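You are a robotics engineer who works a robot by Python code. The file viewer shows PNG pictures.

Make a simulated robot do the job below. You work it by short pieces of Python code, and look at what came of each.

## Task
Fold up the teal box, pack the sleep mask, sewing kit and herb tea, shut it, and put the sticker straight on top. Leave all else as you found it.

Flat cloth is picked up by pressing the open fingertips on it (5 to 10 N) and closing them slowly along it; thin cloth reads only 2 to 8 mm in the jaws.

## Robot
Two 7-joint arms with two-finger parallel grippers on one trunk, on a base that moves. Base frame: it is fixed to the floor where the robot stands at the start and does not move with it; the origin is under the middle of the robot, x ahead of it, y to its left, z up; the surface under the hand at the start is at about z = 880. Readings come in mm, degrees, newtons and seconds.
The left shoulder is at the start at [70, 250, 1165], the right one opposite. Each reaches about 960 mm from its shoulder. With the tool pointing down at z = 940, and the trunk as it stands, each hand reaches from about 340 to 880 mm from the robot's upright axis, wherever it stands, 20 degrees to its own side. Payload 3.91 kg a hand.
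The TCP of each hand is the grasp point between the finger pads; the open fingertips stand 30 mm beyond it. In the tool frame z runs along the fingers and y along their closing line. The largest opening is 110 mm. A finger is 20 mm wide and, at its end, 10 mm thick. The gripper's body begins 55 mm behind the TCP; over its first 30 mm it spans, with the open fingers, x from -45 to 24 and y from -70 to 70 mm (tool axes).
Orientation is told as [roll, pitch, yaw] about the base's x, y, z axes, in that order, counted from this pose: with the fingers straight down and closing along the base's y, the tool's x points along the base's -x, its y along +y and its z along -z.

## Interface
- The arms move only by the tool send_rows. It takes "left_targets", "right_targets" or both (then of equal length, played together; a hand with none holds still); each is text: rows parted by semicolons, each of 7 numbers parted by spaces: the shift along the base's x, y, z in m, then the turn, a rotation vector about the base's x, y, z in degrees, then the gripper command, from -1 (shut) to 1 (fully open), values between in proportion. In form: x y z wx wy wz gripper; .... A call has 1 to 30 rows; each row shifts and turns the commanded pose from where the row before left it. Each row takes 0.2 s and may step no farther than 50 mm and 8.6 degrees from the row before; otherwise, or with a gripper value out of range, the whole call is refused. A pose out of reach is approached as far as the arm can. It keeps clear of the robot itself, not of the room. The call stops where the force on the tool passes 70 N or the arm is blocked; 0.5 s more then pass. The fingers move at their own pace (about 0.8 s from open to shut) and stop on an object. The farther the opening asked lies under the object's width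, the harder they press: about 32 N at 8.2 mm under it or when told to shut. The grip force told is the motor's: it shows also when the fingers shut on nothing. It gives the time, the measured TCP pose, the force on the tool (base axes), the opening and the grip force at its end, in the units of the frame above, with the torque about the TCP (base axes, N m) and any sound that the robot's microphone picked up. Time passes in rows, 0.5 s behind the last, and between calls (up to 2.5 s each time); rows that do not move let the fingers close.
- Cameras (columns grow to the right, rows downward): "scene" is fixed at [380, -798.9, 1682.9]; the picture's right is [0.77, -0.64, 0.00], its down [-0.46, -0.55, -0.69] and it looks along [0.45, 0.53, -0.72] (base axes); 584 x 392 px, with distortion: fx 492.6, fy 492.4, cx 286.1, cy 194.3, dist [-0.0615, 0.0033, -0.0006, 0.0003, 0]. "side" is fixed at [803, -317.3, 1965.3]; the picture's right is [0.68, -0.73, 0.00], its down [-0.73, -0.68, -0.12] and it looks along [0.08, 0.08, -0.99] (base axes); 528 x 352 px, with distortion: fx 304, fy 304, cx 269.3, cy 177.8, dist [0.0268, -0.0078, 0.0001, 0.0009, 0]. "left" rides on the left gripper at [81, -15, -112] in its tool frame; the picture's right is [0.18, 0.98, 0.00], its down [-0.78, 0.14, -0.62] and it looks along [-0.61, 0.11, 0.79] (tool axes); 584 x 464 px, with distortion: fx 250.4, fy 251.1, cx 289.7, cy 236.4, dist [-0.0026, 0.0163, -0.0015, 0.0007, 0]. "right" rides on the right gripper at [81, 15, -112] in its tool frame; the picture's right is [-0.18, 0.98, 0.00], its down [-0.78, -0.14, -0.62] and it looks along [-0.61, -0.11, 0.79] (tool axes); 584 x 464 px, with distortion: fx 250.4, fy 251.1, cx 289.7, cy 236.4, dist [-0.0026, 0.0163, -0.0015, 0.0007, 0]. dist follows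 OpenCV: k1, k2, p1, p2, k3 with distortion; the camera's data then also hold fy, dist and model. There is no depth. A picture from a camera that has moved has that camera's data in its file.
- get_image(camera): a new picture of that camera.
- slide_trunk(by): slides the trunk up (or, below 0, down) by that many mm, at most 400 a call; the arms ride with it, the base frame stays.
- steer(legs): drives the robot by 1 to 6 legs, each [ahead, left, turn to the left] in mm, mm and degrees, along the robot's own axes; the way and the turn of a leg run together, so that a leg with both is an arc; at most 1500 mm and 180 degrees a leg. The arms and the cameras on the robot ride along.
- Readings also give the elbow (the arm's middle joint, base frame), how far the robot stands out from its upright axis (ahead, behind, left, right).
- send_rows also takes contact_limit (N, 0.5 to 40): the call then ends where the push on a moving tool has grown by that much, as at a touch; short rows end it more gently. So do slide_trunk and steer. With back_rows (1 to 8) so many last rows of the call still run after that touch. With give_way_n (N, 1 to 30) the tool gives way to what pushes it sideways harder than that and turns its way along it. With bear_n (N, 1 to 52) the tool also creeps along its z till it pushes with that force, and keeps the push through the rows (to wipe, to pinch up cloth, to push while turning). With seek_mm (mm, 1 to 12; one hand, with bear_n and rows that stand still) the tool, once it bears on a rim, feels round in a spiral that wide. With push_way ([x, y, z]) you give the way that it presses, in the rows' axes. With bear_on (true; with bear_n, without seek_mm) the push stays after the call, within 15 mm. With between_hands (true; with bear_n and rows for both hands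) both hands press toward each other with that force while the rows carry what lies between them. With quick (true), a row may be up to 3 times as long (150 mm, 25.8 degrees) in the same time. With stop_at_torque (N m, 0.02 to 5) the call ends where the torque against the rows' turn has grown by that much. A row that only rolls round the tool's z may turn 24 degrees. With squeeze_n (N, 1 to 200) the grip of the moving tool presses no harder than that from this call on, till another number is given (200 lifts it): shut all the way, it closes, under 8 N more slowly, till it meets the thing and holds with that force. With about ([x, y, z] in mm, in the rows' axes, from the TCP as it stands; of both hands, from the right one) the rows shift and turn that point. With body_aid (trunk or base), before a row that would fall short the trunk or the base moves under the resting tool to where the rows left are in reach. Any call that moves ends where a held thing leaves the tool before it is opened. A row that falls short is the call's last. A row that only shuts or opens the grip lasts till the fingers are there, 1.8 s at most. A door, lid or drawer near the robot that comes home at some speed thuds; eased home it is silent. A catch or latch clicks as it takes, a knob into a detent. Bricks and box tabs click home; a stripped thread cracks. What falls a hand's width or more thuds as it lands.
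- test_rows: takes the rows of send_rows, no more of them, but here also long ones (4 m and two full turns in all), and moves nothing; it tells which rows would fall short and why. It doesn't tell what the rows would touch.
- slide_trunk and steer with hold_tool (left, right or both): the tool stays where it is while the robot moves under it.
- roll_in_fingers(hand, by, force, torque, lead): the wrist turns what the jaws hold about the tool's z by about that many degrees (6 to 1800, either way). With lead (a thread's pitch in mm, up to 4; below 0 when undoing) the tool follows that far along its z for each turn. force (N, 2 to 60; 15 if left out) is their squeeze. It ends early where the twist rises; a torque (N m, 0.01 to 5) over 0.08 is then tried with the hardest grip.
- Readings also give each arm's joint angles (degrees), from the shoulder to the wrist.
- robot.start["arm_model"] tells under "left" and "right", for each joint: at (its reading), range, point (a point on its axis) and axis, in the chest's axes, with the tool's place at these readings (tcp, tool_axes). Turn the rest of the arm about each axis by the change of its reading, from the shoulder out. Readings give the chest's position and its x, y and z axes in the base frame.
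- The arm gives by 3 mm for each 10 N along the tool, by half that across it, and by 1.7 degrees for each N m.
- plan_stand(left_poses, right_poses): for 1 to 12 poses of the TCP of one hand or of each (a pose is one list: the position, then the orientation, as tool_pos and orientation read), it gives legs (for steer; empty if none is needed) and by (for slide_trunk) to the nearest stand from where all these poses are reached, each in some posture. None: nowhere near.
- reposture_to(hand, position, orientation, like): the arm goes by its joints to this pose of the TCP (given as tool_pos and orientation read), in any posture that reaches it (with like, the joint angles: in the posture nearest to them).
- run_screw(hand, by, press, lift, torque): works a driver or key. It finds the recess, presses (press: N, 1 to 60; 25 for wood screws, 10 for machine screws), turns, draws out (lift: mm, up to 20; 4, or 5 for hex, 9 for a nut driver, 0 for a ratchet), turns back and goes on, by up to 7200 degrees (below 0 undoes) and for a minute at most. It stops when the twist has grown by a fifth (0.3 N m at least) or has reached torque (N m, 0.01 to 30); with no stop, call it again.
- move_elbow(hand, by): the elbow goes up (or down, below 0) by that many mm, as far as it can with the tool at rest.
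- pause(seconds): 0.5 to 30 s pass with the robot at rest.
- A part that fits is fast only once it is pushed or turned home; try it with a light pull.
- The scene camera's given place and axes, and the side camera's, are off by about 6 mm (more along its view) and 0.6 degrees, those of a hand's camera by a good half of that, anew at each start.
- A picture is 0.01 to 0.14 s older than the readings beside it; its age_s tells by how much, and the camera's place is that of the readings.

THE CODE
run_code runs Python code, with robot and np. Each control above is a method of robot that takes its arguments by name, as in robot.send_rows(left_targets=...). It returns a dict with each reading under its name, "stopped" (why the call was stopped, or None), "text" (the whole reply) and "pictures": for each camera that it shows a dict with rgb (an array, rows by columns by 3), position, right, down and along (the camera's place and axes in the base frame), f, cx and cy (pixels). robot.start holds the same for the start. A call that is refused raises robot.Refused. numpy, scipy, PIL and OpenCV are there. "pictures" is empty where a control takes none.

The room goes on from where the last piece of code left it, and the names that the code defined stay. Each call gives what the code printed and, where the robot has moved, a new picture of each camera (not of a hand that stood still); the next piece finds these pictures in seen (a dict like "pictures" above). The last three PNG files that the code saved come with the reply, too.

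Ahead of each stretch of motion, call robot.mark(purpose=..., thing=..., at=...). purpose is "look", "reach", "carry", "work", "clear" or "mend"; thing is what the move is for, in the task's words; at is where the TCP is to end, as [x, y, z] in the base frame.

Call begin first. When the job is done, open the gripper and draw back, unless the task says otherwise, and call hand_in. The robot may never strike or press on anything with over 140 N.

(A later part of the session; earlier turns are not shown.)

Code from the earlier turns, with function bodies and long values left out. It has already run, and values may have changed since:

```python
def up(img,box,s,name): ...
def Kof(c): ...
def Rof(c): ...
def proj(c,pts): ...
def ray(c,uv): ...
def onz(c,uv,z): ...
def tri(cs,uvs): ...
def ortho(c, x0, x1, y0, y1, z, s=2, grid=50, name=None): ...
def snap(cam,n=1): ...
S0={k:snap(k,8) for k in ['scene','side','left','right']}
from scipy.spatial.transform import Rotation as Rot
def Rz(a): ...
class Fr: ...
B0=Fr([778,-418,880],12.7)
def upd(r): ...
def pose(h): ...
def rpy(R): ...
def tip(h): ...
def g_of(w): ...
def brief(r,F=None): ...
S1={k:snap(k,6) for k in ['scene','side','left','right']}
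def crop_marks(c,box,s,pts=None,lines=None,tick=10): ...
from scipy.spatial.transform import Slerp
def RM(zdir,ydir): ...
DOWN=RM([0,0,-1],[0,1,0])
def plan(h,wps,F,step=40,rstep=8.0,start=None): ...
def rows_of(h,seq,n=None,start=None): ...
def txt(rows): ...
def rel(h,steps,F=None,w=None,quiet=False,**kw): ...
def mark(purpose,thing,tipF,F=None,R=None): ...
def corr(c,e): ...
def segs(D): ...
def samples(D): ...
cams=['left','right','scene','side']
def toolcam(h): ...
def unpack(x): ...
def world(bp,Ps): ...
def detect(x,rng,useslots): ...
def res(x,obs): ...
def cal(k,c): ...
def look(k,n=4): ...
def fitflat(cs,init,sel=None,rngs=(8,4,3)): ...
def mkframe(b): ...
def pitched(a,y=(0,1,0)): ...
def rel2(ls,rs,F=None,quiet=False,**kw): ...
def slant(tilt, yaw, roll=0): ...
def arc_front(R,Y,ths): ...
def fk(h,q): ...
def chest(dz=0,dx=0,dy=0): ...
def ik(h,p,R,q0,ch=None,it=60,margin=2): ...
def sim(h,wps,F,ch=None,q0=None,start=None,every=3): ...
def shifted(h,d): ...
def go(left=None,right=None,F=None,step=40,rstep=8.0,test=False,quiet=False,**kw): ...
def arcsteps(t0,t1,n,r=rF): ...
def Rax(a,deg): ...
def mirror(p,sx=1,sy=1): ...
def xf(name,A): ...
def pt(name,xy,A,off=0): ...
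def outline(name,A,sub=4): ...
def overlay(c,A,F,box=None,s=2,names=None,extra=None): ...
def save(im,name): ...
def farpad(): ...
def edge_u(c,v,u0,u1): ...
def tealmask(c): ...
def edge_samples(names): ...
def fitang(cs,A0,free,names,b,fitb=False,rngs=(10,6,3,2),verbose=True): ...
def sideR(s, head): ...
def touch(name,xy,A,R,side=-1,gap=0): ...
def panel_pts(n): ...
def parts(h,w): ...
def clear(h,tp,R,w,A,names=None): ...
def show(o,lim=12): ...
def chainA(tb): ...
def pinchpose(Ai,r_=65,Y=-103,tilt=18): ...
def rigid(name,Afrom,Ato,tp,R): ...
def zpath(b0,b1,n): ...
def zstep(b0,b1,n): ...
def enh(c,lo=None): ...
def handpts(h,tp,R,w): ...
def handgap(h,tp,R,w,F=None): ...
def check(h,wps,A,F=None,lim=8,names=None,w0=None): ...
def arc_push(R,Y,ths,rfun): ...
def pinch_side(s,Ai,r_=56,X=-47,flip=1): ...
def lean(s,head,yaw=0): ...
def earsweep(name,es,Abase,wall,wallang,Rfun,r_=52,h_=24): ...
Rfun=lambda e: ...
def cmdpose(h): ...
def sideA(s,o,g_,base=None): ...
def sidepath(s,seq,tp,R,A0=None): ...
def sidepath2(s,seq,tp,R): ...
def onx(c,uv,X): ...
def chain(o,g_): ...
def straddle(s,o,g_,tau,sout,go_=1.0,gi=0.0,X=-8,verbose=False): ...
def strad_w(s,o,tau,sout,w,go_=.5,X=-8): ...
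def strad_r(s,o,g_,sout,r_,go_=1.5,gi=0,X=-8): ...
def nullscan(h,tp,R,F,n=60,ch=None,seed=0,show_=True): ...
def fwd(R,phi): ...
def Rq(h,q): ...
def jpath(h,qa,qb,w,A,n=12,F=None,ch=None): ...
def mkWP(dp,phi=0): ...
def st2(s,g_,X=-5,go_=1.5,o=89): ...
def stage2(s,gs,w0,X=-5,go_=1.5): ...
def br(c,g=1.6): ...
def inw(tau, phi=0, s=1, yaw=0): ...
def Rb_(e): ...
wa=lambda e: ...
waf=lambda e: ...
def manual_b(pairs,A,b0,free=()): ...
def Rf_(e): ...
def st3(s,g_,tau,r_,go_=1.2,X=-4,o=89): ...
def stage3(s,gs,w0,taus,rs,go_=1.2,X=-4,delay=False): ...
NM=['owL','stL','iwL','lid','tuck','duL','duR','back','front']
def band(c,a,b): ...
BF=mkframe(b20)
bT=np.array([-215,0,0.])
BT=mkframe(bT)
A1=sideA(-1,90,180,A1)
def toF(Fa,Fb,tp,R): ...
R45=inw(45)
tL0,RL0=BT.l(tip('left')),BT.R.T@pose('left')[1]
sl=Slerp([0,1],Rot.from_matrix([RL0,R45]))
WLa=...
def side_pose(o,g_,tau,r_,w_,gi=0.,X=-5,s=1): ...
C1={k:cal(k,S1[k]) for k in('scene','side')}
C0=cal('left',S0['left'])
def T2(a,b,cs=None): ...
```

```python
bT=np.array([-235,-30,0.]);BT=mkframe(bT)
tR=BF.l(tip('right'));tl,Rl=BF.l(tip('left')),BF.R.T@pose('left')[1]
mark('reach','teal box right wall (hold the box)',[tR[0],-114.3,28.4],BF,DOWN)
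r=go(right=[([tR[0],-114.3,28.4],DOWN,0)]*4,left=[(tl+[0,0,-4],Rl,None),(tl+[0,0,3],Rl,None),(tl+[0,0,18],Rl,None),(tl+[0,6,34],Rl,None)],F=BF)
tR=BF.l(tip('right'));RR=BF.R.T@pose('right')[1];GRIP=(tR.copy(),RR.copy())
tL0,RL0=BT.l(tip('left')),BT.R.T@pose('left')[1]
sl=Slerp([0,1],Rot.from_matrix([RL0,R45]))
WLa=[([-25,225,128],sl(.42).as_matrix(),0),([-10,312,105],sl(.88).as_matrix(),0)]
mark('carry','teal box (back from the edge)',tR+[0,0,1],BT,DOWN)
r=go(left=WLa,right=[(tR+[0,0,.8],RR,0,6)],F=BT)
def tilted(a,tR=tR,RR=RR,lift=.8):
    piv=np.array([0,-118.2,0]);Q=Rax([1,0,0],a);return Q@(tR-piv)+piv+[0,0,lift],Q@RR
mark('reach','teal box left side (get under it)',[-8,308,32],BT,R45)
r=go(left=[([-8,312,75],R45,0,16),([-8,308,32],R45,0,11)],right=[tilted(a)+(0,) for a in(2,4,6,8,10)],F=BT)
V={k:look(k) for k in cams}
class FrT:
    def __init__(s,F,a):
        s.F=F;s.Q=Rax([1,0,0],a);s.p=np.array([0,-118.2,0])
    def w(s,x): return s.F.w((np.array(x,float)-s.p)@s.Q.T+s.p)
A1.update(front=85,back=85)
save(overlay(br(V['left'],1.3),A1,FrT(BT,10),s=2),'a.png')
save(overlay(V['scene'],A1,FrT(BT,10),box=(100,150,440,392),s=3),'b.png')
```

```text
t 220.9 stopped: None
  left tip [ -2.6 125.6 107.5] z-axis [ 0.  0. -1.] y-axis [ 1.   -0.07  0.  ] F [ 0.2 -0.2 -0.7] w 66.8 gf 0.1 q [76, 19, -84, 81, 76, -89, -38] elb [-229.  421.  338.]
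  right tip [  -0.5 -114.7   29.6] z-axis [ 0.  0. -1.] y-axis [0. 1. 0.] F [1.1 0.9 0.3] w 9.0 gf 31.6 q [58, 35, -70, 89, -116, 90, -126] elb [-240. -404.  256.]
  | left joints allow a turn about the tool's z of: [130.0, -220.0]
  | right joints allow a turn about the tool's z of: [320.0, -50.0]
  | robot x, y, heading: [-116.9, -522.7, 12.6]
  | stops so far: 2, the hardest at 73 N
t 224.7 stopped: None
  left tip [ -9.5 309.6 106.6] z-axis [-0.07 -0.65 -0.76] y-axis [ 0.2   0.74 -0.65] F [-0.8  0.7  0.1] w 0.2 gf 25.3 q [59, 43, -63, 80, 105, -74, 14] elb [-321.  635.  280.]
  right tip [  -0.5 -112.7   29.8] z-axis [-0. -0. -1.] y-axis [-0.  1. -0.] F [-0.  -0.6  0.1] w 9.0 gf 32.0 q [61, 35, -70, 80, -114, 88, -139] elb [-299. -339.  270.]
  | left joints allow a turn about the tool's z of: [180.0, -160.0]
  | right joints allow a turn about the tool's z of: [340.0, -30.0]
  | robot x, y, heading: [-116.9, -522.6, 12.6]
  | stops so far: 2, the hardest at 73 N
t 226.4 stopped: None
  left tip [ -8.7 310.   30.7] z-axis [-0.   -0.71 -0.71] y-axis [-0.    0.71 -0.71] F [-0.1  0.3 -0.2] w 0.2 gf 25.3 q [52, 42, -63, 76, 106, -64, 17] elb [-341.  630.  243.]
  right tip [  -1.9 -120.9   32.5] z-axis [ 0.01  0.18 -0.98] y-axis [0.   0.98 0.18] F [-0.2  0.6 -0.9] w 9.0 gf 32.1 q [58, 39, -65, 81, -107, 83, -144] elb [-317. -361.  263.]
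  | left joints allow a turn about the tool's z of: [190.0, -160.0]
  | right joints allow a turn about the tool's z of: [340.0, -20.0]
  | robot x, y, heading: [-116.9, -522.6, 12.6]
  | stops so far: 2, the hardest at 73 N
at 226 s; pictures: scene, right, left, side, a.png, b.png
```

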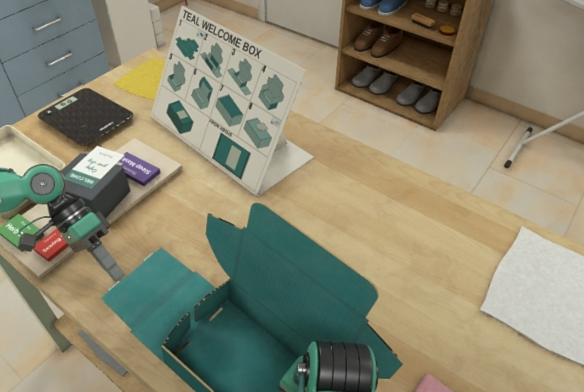

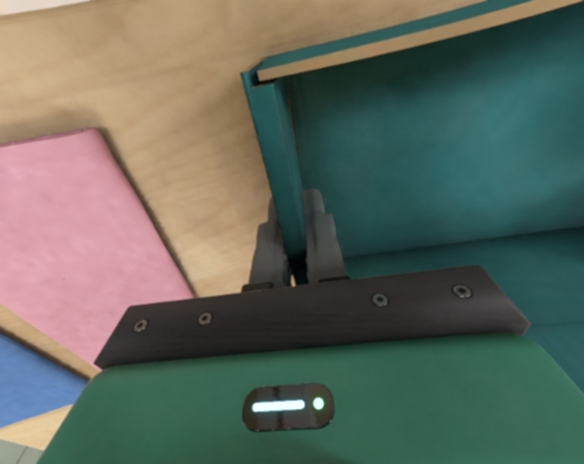

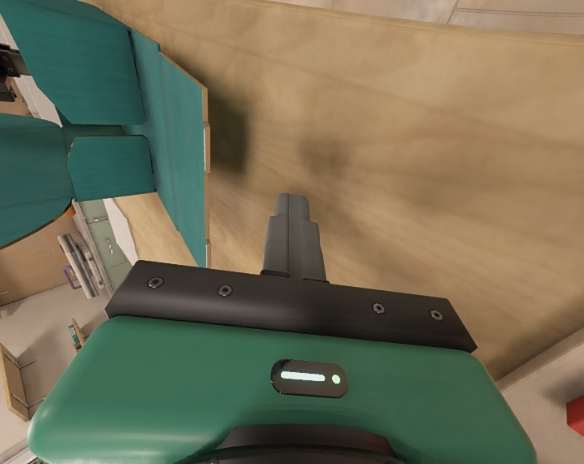

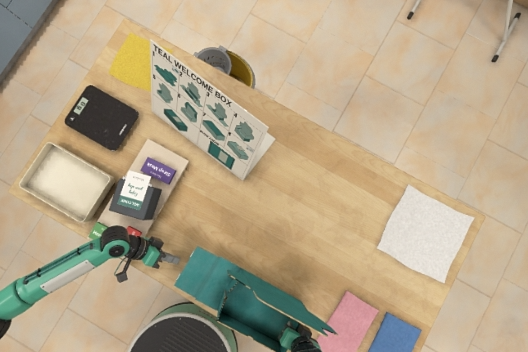

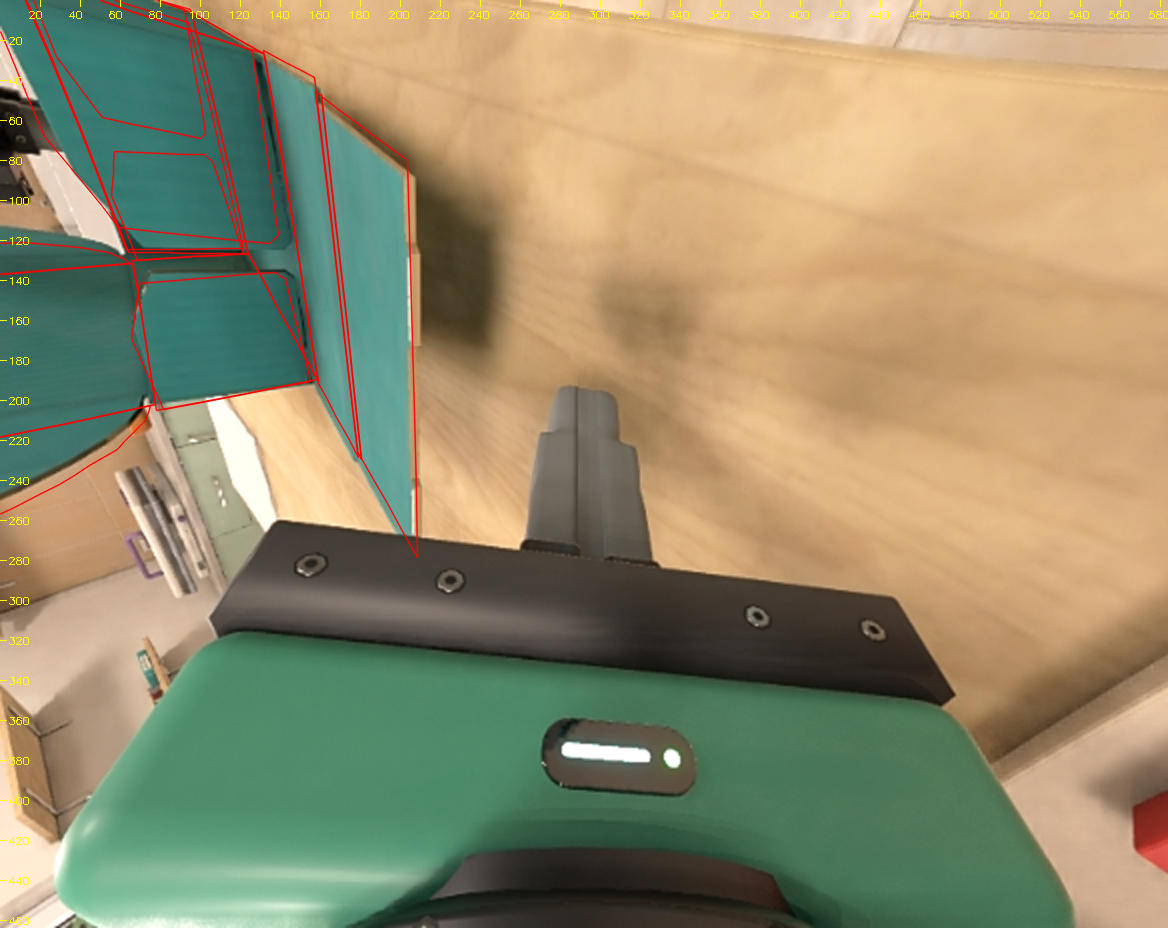

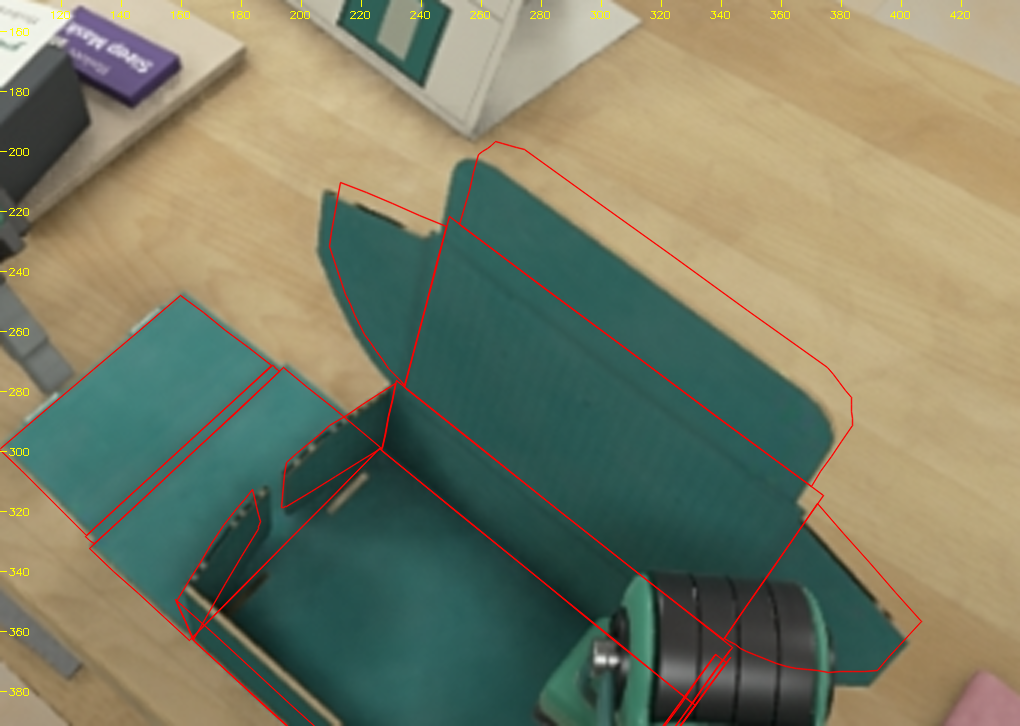

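```python
BF=BT;A1.update(front=89.5,back=88.5)
def sp(o,g_,ta,w_,r_=54,gi=0): return side_pose(o,g_,ta,r_,w_,gi=gi,X=-8)[:3]
WL=[([-8,284,31],R45,0),([-8,259,33],R45,0)]+[sp(o,0,45,0,gi=g)+(60,) for o,g in[(19,3),(23,3),(27,3),(32,2),(38,1),(45,0),(52,0),(59,0)]]
# open while rising; the pushing finger keeps to its arc
WL+=[sp(66,0,45,18)[:2]+(0,60),sp(72,0,45,36)[:2]+(18,60),sp(77,0,45,54)[:2]+(36,60),sp(80,0,45,72)[:2]+(54,60),sp(80,0,45,72)[:2]+(72,60)]
WR=[tilted(10)+(0,)]*2+[tilted(a)+(0,) for a in(8,6,4,2)]+[tilted(0,lift=0)+(0,),tilted(0,lift=-2)+(0,)]
mark('work','teal box left side wall',WL[-1][0],BF,R45)
if go(left=WL,right=WR,F=BF,test=True): r=go(left=WL,right=WR,F=BF)
V={k:look(k) for k in cams}
A1=sideA(1,80,0,A1);A1.update(efL=84,ebL=84)
save(overlay(br(V['left'],1.3),A1,BF,s=2),'a.png')
save(overlay(V['scene'],A1,BF,box=(100,150,440,392),s=3),'b.png')
```

```text
15 rows: every row is in reach
t 229.8 stopped: None
  left tip [ -8.2 175.1 107.9] z-axis [-0.   -0.71 -0.71] y-axis [-0.    0.71 -0.71] F [ 0.4  0.1 -1.1] w 71.7 gf 0.0 q [59, 33, -66, 84, 99, -62, 36] elb [-288.  578.  258.]
  right tip [   1.7 -113.7   27.8] z-axis [-0.  0. -1.] y-axis [0. 1. 0.] F [-1.4 -0.6  3.7] w 9.0 gf 31.9 q [61, 35, -70, 80, -114, 88, -139] elb [-296. -337.  267.]
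  | left joints allow a turn about the tool's z of: [200.0, -140.0]
  | right joints allow a turn about the tool's z of: [340.0, -30.0]
  | robot x, y, heading: [-116.9, -522.6, 12.6]
  | stops so far: 2, the hardest at 73 N
at 230 s; pictures: scene, right, left, side, a.png, b.png
```

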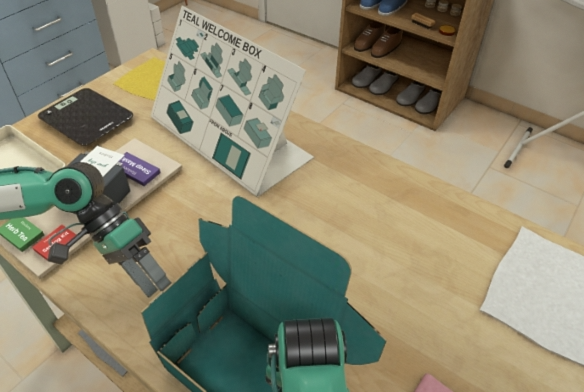

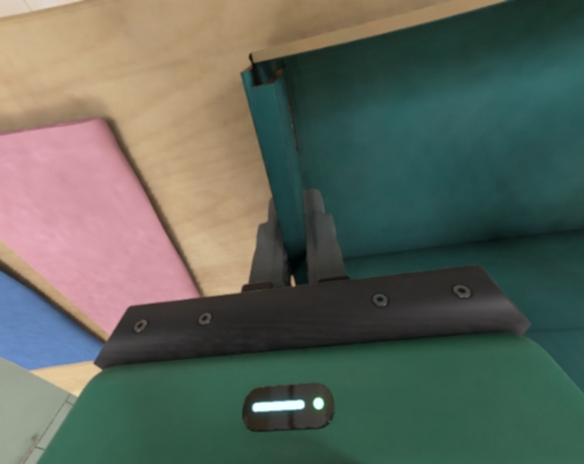

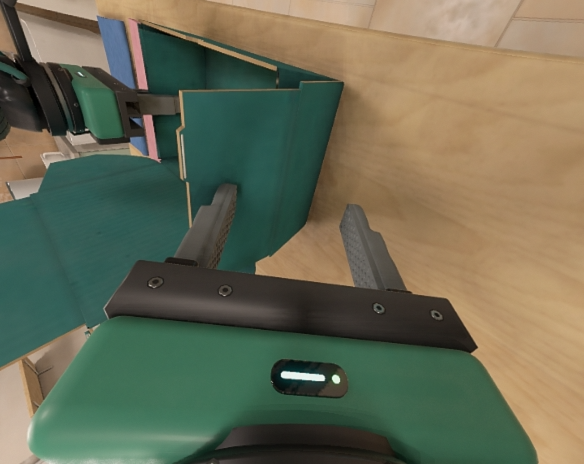

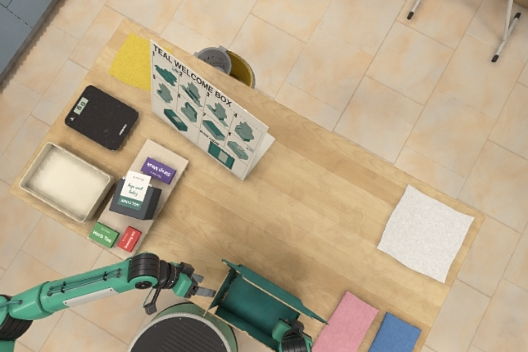

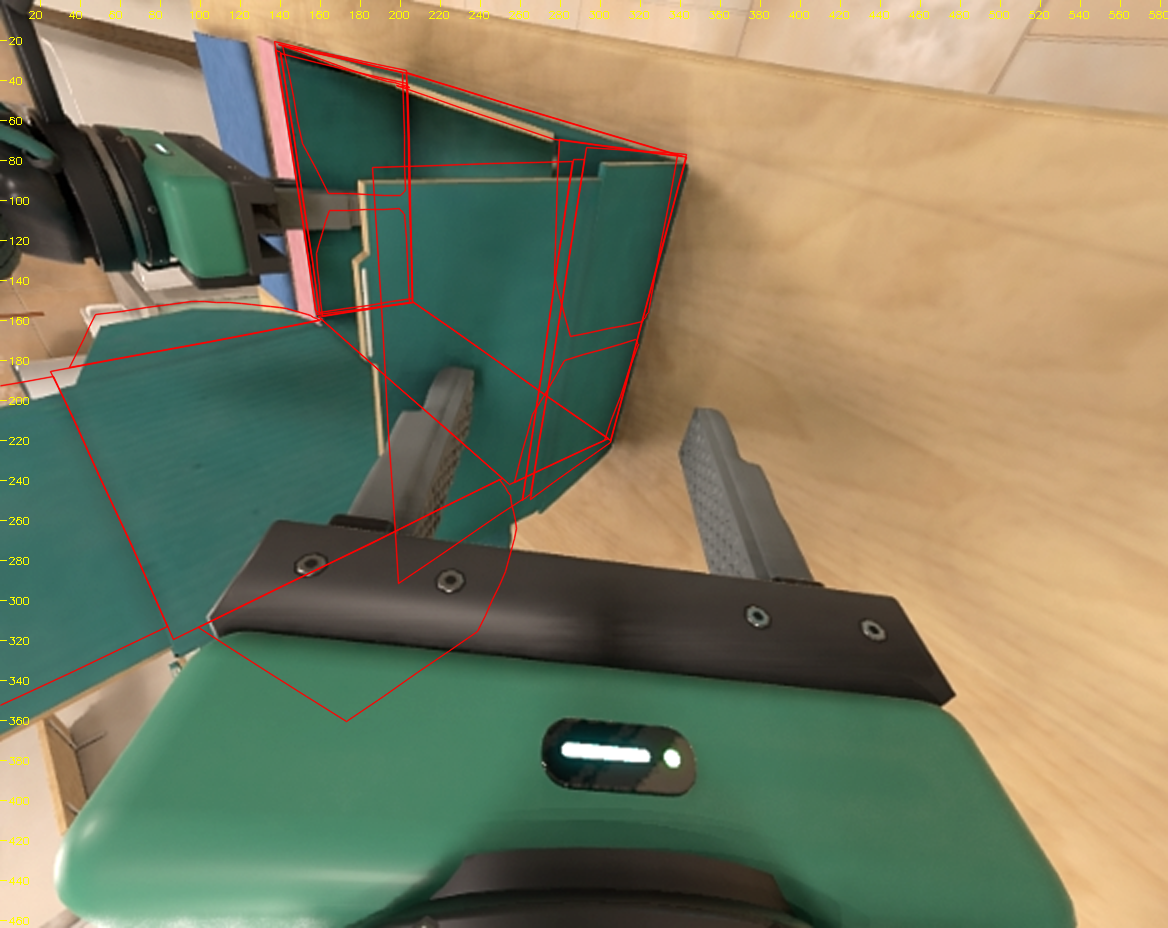

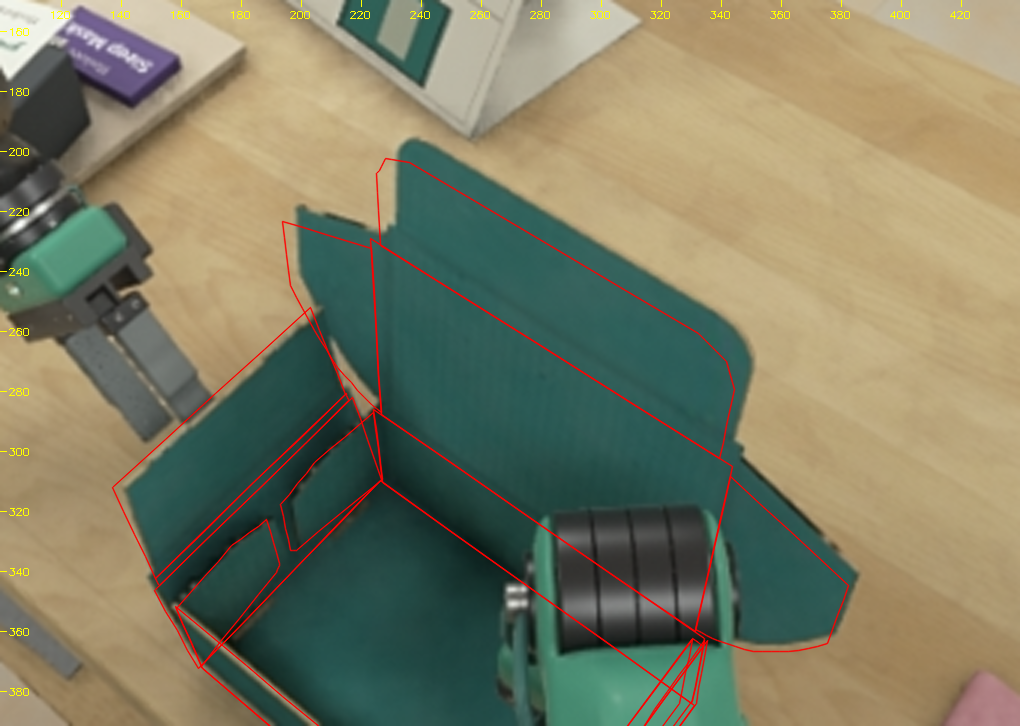

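```python
Ax,b21=fitang([V['scene'],V['side'],V['left'],V['right']],dict(A1,owL=77,stL=4,iwL=4,front=87,back=86),['back','lid','front','owL','iwL'],NM,bT+[2,0,0],fitb=True)
BF=mkframe(b21);A1=Ax
def sp(o,g_,ta,w_,r_=54,gi=0): return side_pose(o,g_,ta,r_,w_,gi=gi,X=-6)[:3]
WA=[sp(o,g_,ta,71.7,r_=55)+(9,) for o,g_,ta in[(84,8,45),(90,10,45),(90,22,45),(90,35,44),(90,48,43),(90,60,41)]]
WB=stage3(1,[70,78,86,94,102,108],71.7,([70,80,90,100,110],[38,33,27,21,15.5]),([70,110],[54,58]),go_=1.0,X=-6)
for w in WA+WB: print(w[0].round(1),round(w[2],1))
mark('work','teal box left inner wall',WB[-1][0],BF,WB[-1][1])
if go(left=WA+WB,F=BF,test=True): r=go(left=WA+WB,F=BF,contact_limit=12)
V={k:look(k) for k in cams}
A1=sideA(1,89,108,A1);A1.update(efL=90,ebL=90)
save(overlay(br(V['left'],1.4),A1,BF,s=2),'a.png')
save(overlay(br(V['right'],1.4),A1,BF,s=2),'b.png')
```

```text
{'back': 86.0, 'lid': -2.3, 'front': 89.9, 'owL': 76.4, 'iwL': 9.2} [-232.6  -29.    -0.6] n 197 med 0.18
[ -6.  157.3 109.3] 71.7
[ -6.  140.5 109. ] 71.7
[ -6.  128.7 106. ] 71.7
[ -6.  117.4 100.7] 71.7
[ -6.  100.5  99.8] 71.7
[-6.  93.7 91.3] 71.7
[-6.  92.1 84.4] 71.7
[-6.  90.5 78.8] 71.7
[-6.  89.  73.8] 71.7
[-6.  87.6 68.9] 71.7
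[-6.  88.5 63.1] 67.2
[-6.  87.9 59.2] 67.2
18 rows: every row is in reach
t 235.1 stopped: None
  left tip [-6.3 86.6 60.7] z-axis [ 0.   -0.28 -0.96] y-axis [ 0.    0.96 -0.28] F [-1.   1.   2.4] w 67.4 gf 0.7 q [71, 14, -83, 73, 81, -72, 56] elb [-222.  452.  303.]
  right tip [  -1.4 -114.8   27.3] z-axis [ 0.  0. -1.] y-axis [-0.  1. -0.] F [ 0.9 -1.6  4.7] w 9.0 gf 31.9 q [61, 35, -70, 80, -114, 88, -139] elb [-295. -343.  271.]
  | left joints allow a turn about the tool's z of: [220.0, -120.0]
  | robot x, y, heading: [-116.9, -522.6, 12.6]
  | stops so far: 2, the hardest at 73 N
at 235 s; pictures: scene, left, side, a.png, b.png
```

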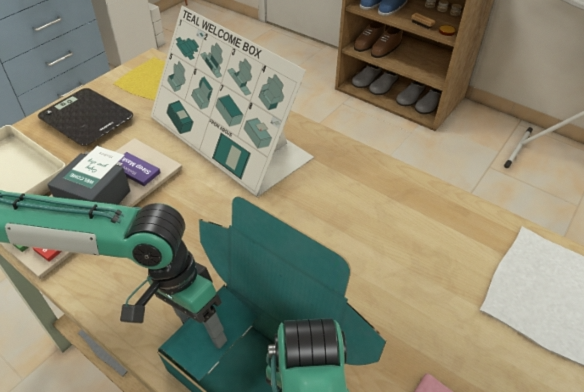

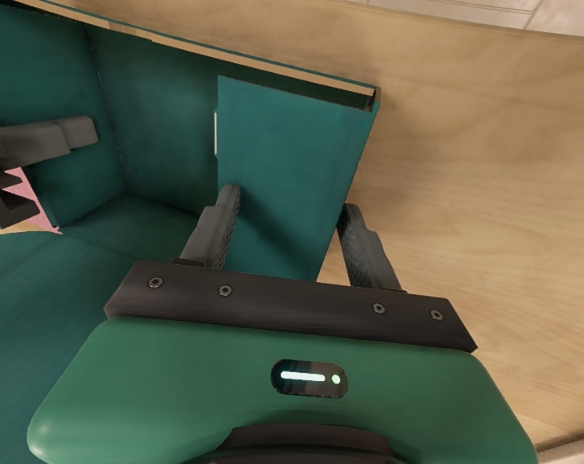

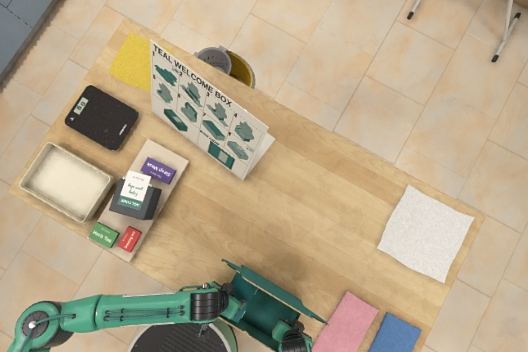

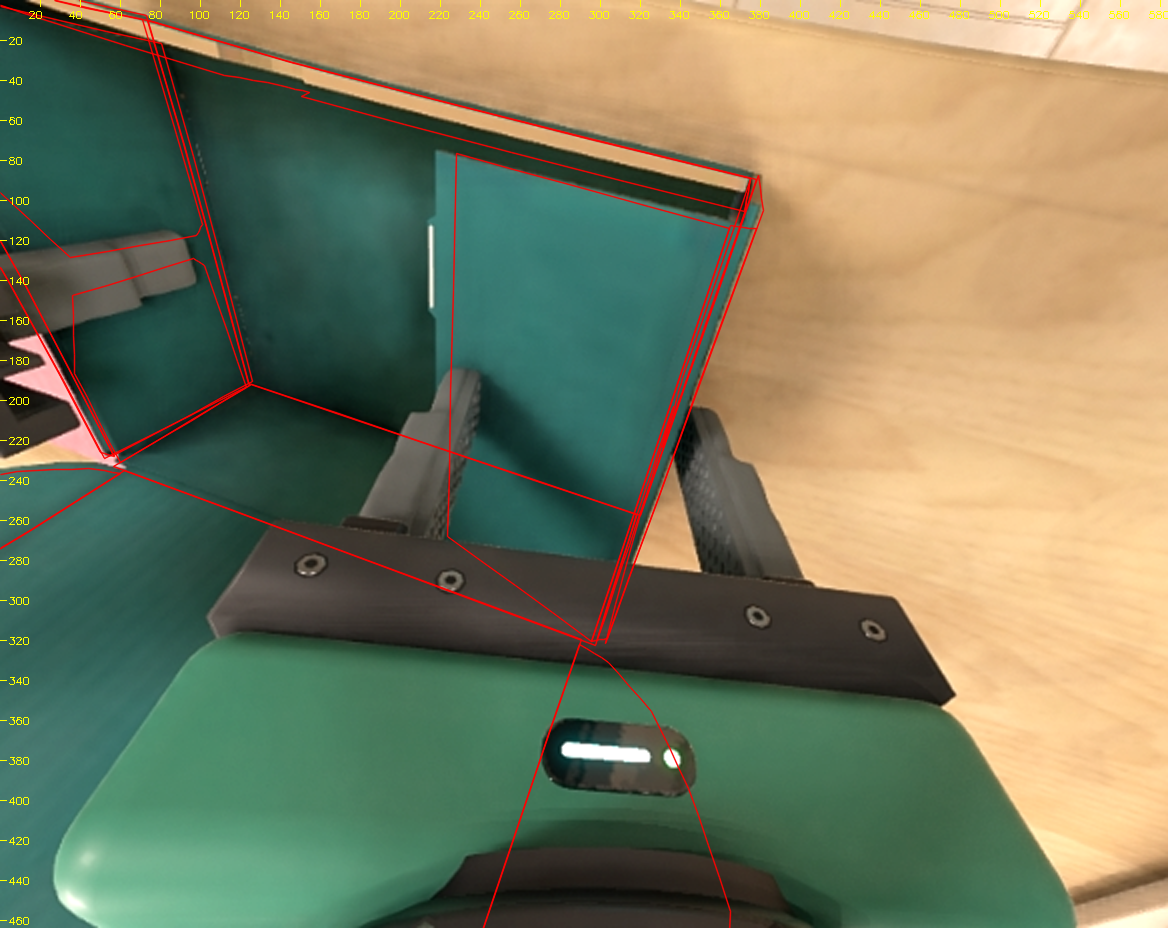

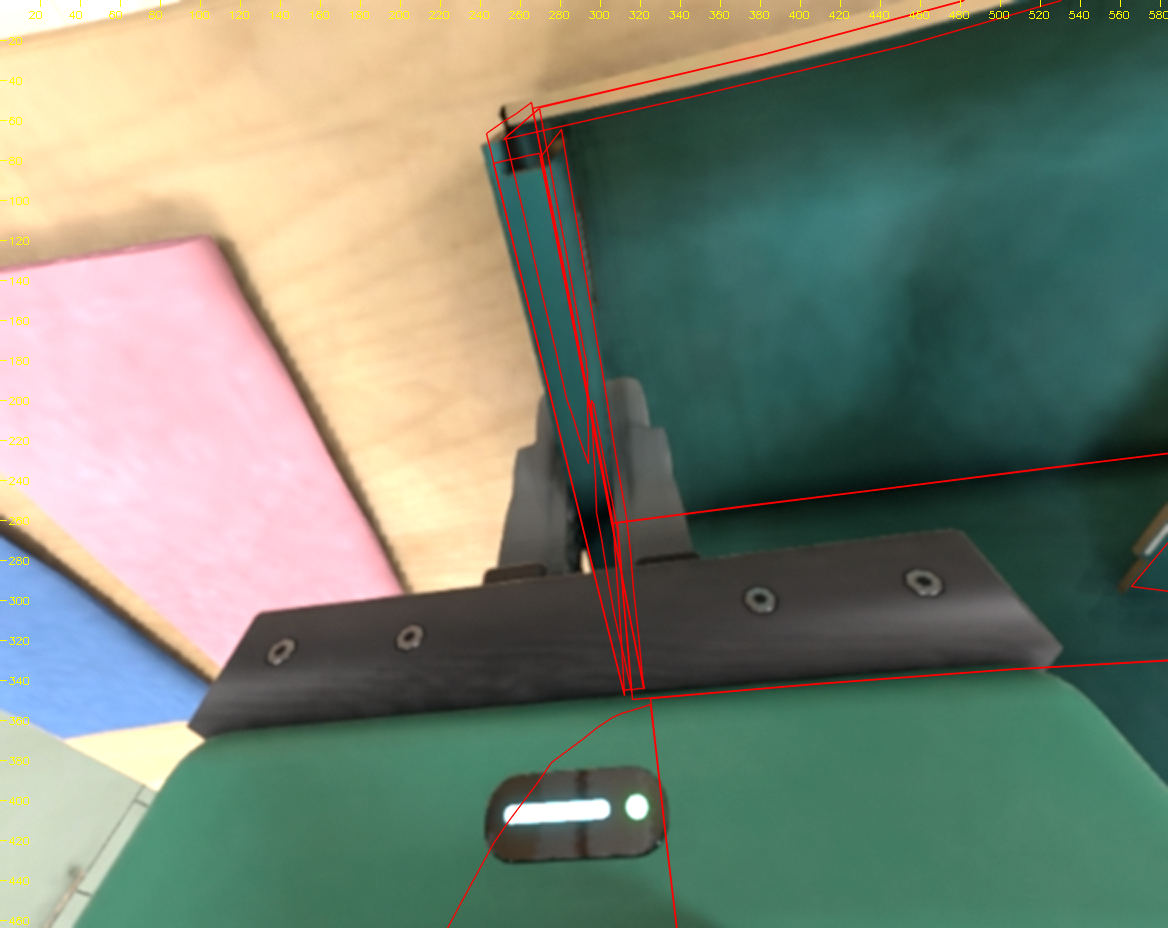

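```python
save(crop_marks(br(look('left',12),2.5),(60,40,160,200),6),'c.png')
W3=stage3(1,[114,120,126,131,136,141,145,149,153],67.2,([108,120,130,140,150,158],[16,11,7,4,2,0]),([108,120,160],[58,58,55]),go_=1.0,X=-6)
W4=[([-6,119.7-w_/2,z_],DOWN,w_,30) for w_,z_ in[(31,31),(27,30),(23,29),(19,28.3),(15,27.8),(11,27.5)]]+[([-6,114.2,27.2],DOWN,0,30)]*3
mark('work','teal box left inner wall',W4[-1][0],BF,DOWN)
r=go(left=W3+W4,F=BF,contact_limit=14)
print(r['text'][-200:])
V={k:look(k) for k in cams};V['left']=look('left',10)
A1=sideA(1,90,180,A1)
save(crop_marks(br(V['left'],2.5),(260,50,380,290),4),'a.png')
```

```text
t 238.9 stopped: None
  left tip [ -5.8 109.5  30.6] z-axis [ 0.   -0.03 -1.  ] y-axis [ 0.    1.   -0.03] F [-0.1 -5.2  8.7] w 19.7 gf 28.2 q [73, 10, -89, 68, 76, -80, 58] elb [-216.  417.  309.]
  right tip [  -1.8 -115.1   27.3] z-axis [-0.  0. -1.] y-axis [-0.  1.  0.] F [ 0.8 -1.   5.2] w 9.0 gf 32.1 q [61, 35, -70, 80, -114, 88, -139] elb [-295. -343.  271.]
  | left joints allow a turn about the tool's z of: [230.0, -120.0]
  | robot x, y, heading: [-116.9, -522.7, 12.6]
  | stops so far: 2, the hardest at 73 N
t: [718.0, 290.0, 369.0, 550.0]
chest position: [-112.6, -520.9, 1309.5]
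chest axes: [[0.9772, 0.2122, -0.0033], [-0.2122, 0.9772, 0.0015], [0.0035, -0.0007, 1.0]]
stops so far: 2, the hardest at 73 N
at 239 s; pictures: scene, left, side, c.png, a.png
```

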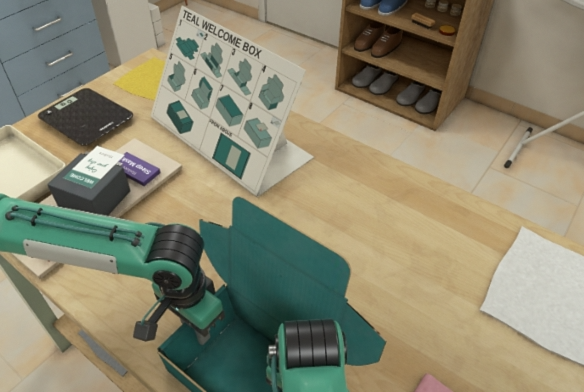

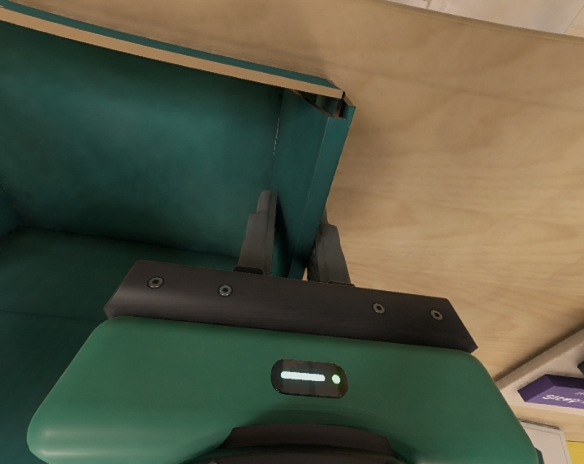

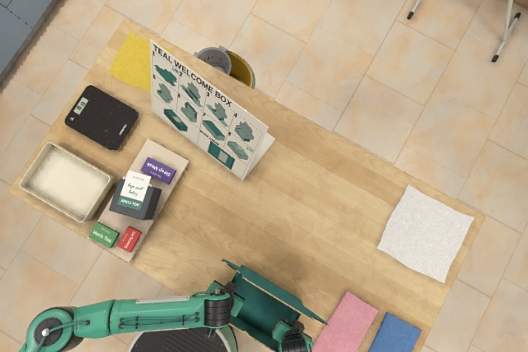

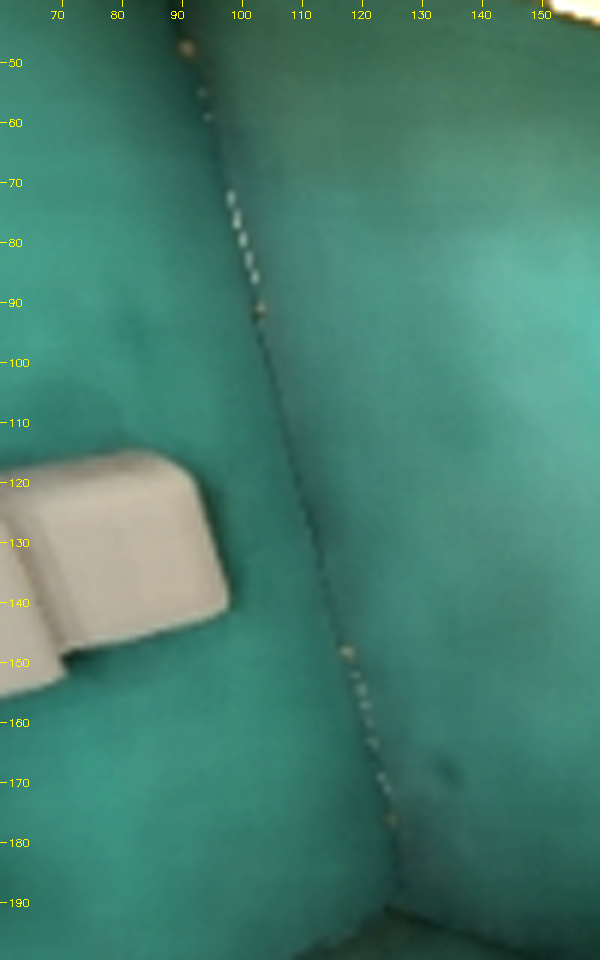

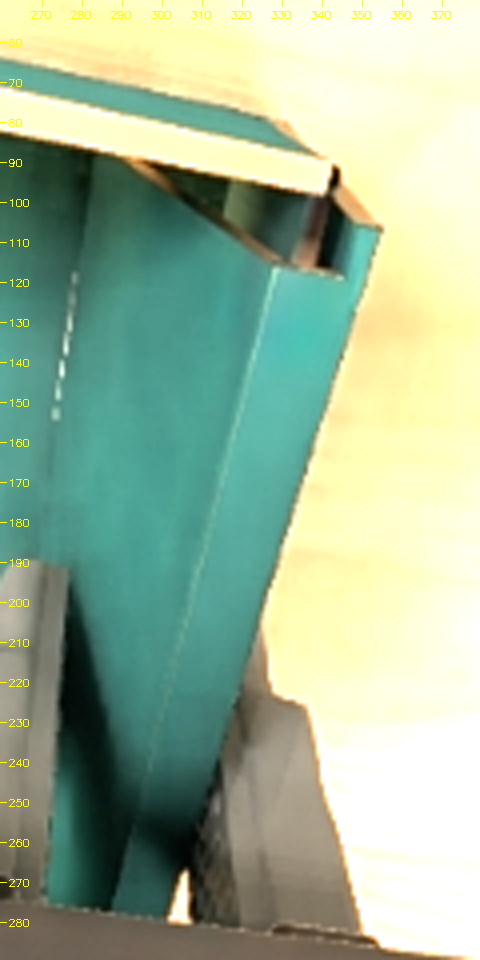

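```python
mark('work','teal box left inner wall (out against the ears)',[-6,114,15],BF,DOWN)
W=[([-6,107,30],DOWN,30),([-6,105.2,26],DOWN,30),([-6,105,18],DOWN,30),([-6,105,11],DOWN,30),
   ([-6,107,11.5],DOWN,25),([-6,109.5,12.5],DOWN,20),([-6,112,13.5],DOWN,15),([-6,114,14.5],DOWN,10),([-6,114.5,15.5],DOWN,0),([-6,114.5,15.5],DOWN,0),([-6,114.5,15.5],DOWN,0)]
r=go(left=W,F=BF,contact_limit=16)
V={k:look(k) for k in cams};V['left']=look('left',10)
save(crop_marks(br(V['left'],2.5),(260,50,380,290),4),'a.png')
```

```text
t 241.5 stopped: None
  left tip [ -5.4 116.1  13.8] z-axis [-0.    0.01 -1.  ] y-axis [0.   1.   0.01] F [-1.1 -1.8 -0.2] w 8.6 gf 31.7 q [72, 9, -91, 66, 75, -80, 58] elb [-216.  413.  309.]
  right tip [  -1.1 -115.3   27.7] z-axis [-0.    0.01 -1.  ] y-axis [-0.    1.    0.01] F [0.5 0.7 5.2] w 9.0 gf 32.2 q [61, 35, -70, 80, -114, 88, -139] elb [-295. -343.  271.]
  | left joints allow a turn about the tool's z of: [230.0, -120.0]
  | robot x, y, heading: [-116.9, -522.7, 12.6]
  | stops so far: 2, the hardest at 73 N
at 242 s; pictures: scene, left, side, a.png
```

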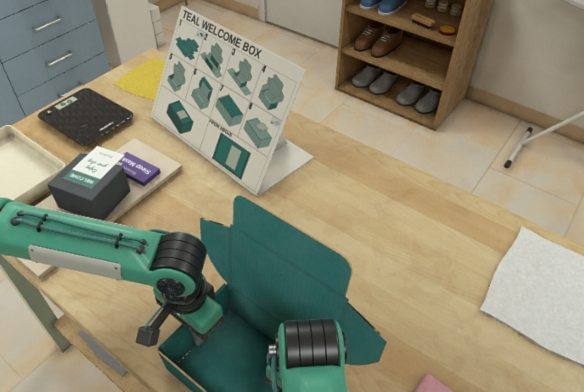

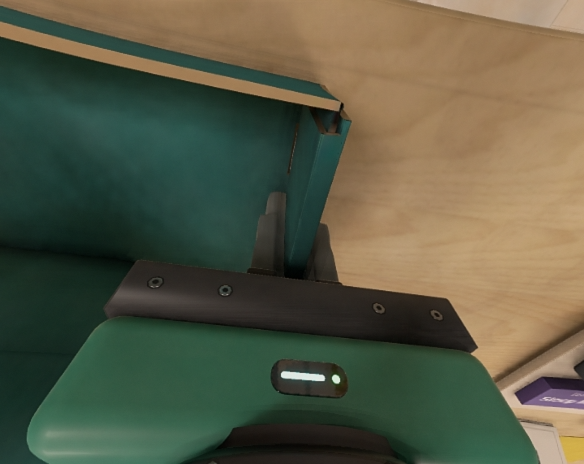

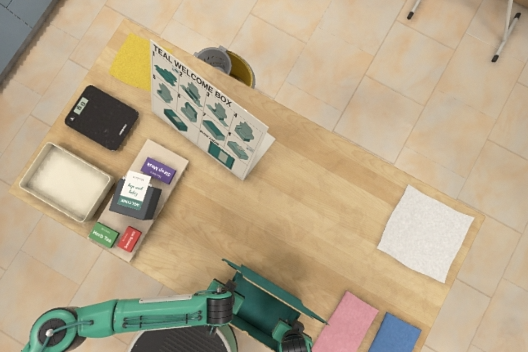

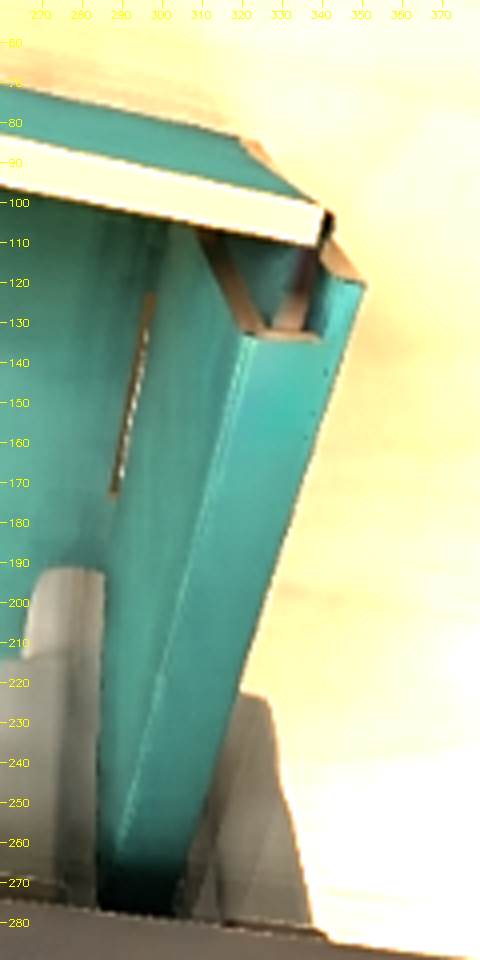

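```python
r=rel('left',[(0,0,0)]*4,BF,w=14)
print(r['text'][-150:])
V['left']=look('left',10)
save(crop_marks(br(V['left'],2.5),(260,70,380,230),6),'a.png')
```

```text
t 242.7 stopped: None
  left tip [ -5.5 116.1  14.1] z-axis [ 0.    0.01 -1.  ] y-axis [0.   1.   0.01] F [-0.3 -4.3 -0.6] w 14.3 gf 2.2 q [72, 9, -91, 66, 75, -80, 59] elb [-216.  413.  309.]
  right tip [  -0.5 -113.6   28.5] z-axis [-0.    0.01 -1.  ] y-axis [-0.    1.    0.01] F [1.  3.7 6.1] w 9.0 gf 32.4 q [61, 35, -70, 80, -114, 88, -139] elb [-297. -344.  273.]
  | left joints allow a turn about the tool's z of: [230.0, -120.0]
  | robot x, y, heading: [-116.9, -522.6, 12.6]
  | stops so far: 2, the hardest at 73 N
-112.2, -519.0, 1308.3]
chest axes: [[0.9772, 0.2124, -0.0042], [-0.2124, 0.9772, 0.0008], [0.0043, 0.0001, 1.0]]
stops so far: 2, the hardest at 73 N
at 243 s; pictures: scene, left, side, a.png
```

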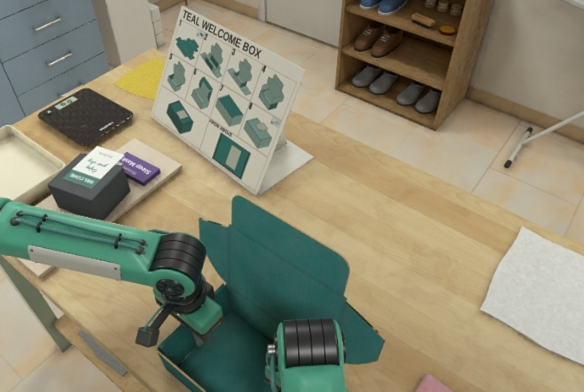

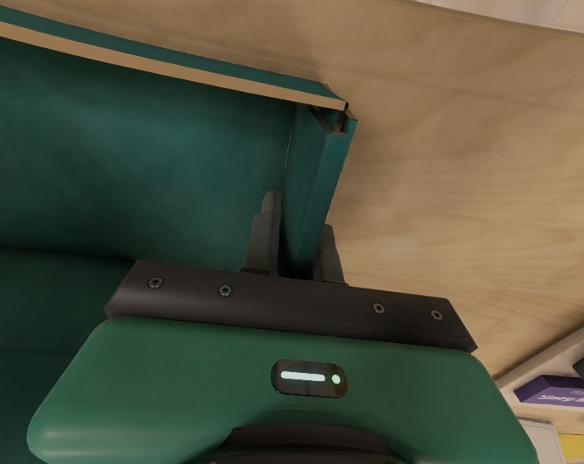

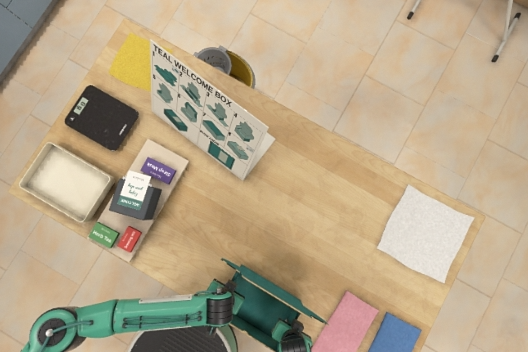

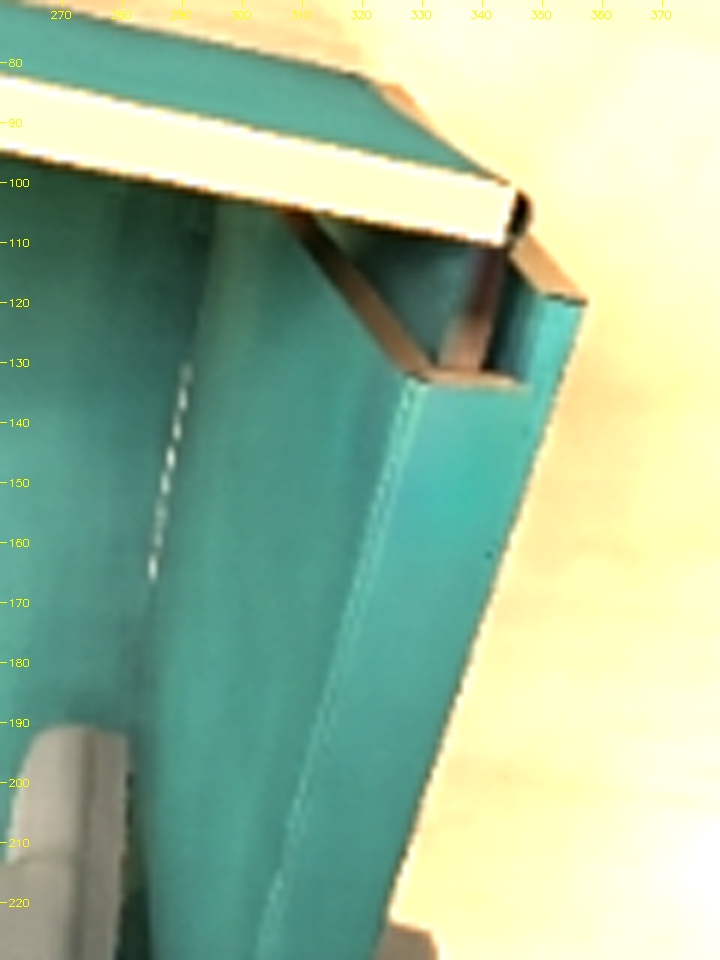

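```python
Vref=look('scene',24)
P=proj(Vref,BF.w([[-57,110,2.5],[-23,110,2.5],[23,110,2.5],[57,110,2.5]]));print(P.round())
save(crop_marks(br(Vref,2.2),(150,290,250,385),10),'a.png')
```

```text
[[178. 363.]
 [192. 349.]
 [210. 330.]
 [223. 317.]]
at 243 s; pictures: a.png
```

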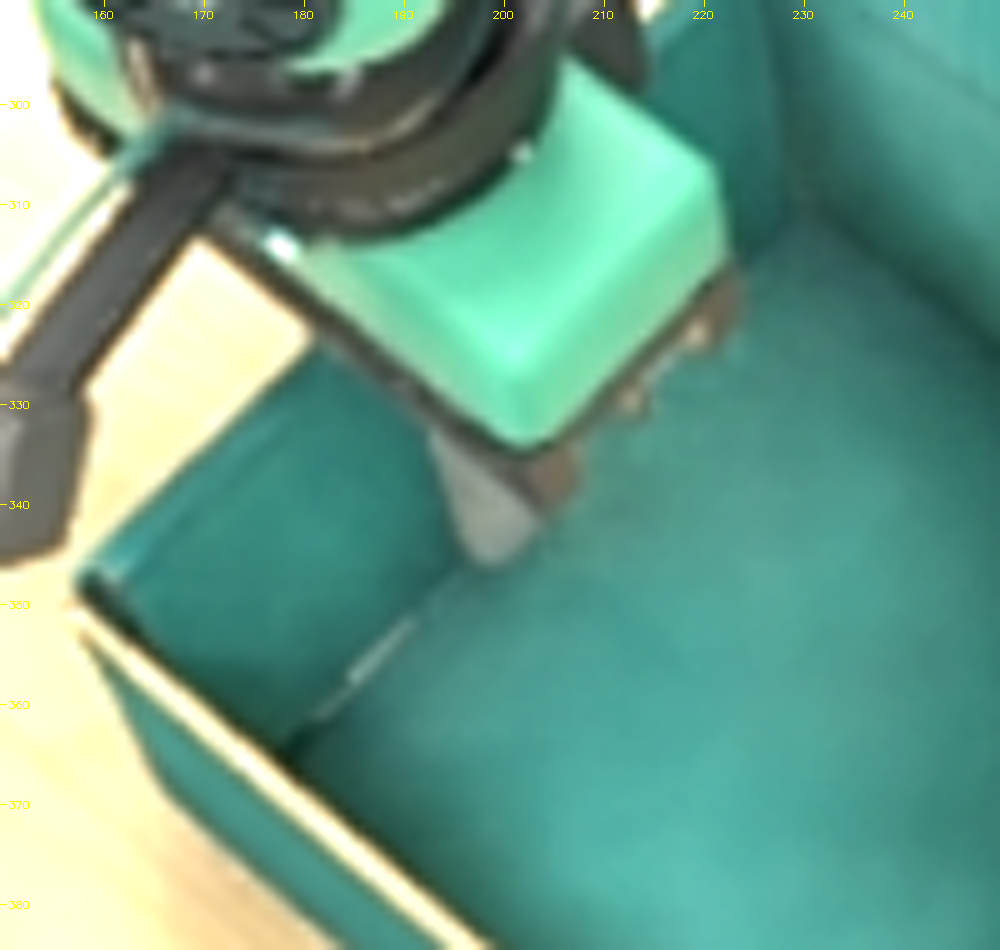

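```python
P22=pitched(22)
print(show(clear('left',np.array([42,114.3,9]),P22,9,A1),15))
mark('work','teal box left inner wall (press its top)',[42,114.3,10],BF,P22)
r=go(left=[([8,115.3,17],pitched(6),14),([25,115.3,19],pitched(14),14),([42,115.3,19],P22,14),([42,114.6,18],P22,0),([42,114.6,18],P22,0),([42,114.6,18],P22,0),([42,114.6,18],P22,0)],F=BF,rstep=5,step=12,squeeze_n=14)
V['left']=look('left',8);save(crop_marks(br(V['left'],2),(250,120,410,300),5),'b.png')
```

```text
body:0(iwL) cam:9(owL) f+:2(owL) f+up:2(stL) f-:0(iwL) f-up:1(iwL) zmin body 79
t 244.8 stopped: None
  left tip [ 41.8 114.9  18.2] z-axis [ 0.37 -0.   -0.93] y-axis [0.01 1.   0.  ] F [-3.2 -0.5  3.6] w 9.4 gf 17.3 q [74, 12, -96, 74, 55, -68, 71] elb [-217.  434.  315.]
  right tip [   0.5 -114.9   28.3] z-axis [-0.  0. -1.] y-axis [0.01 1.   0.  ] F [4.2 1.4 4.2] w 9.1 gf 32.1 q [61, 35, -70, 80, -114, 88, -138] elb [-297. -344.  273.]
  | left joints allow a turn about the tool's z of: [250.0, -140.0]
  | robot x, y, heading: [-116.9, -522.6, 12.6]
  | stops so far: 2, the hardest at 73 N
at 245 s; pictures: scene, left, side, b.png
```

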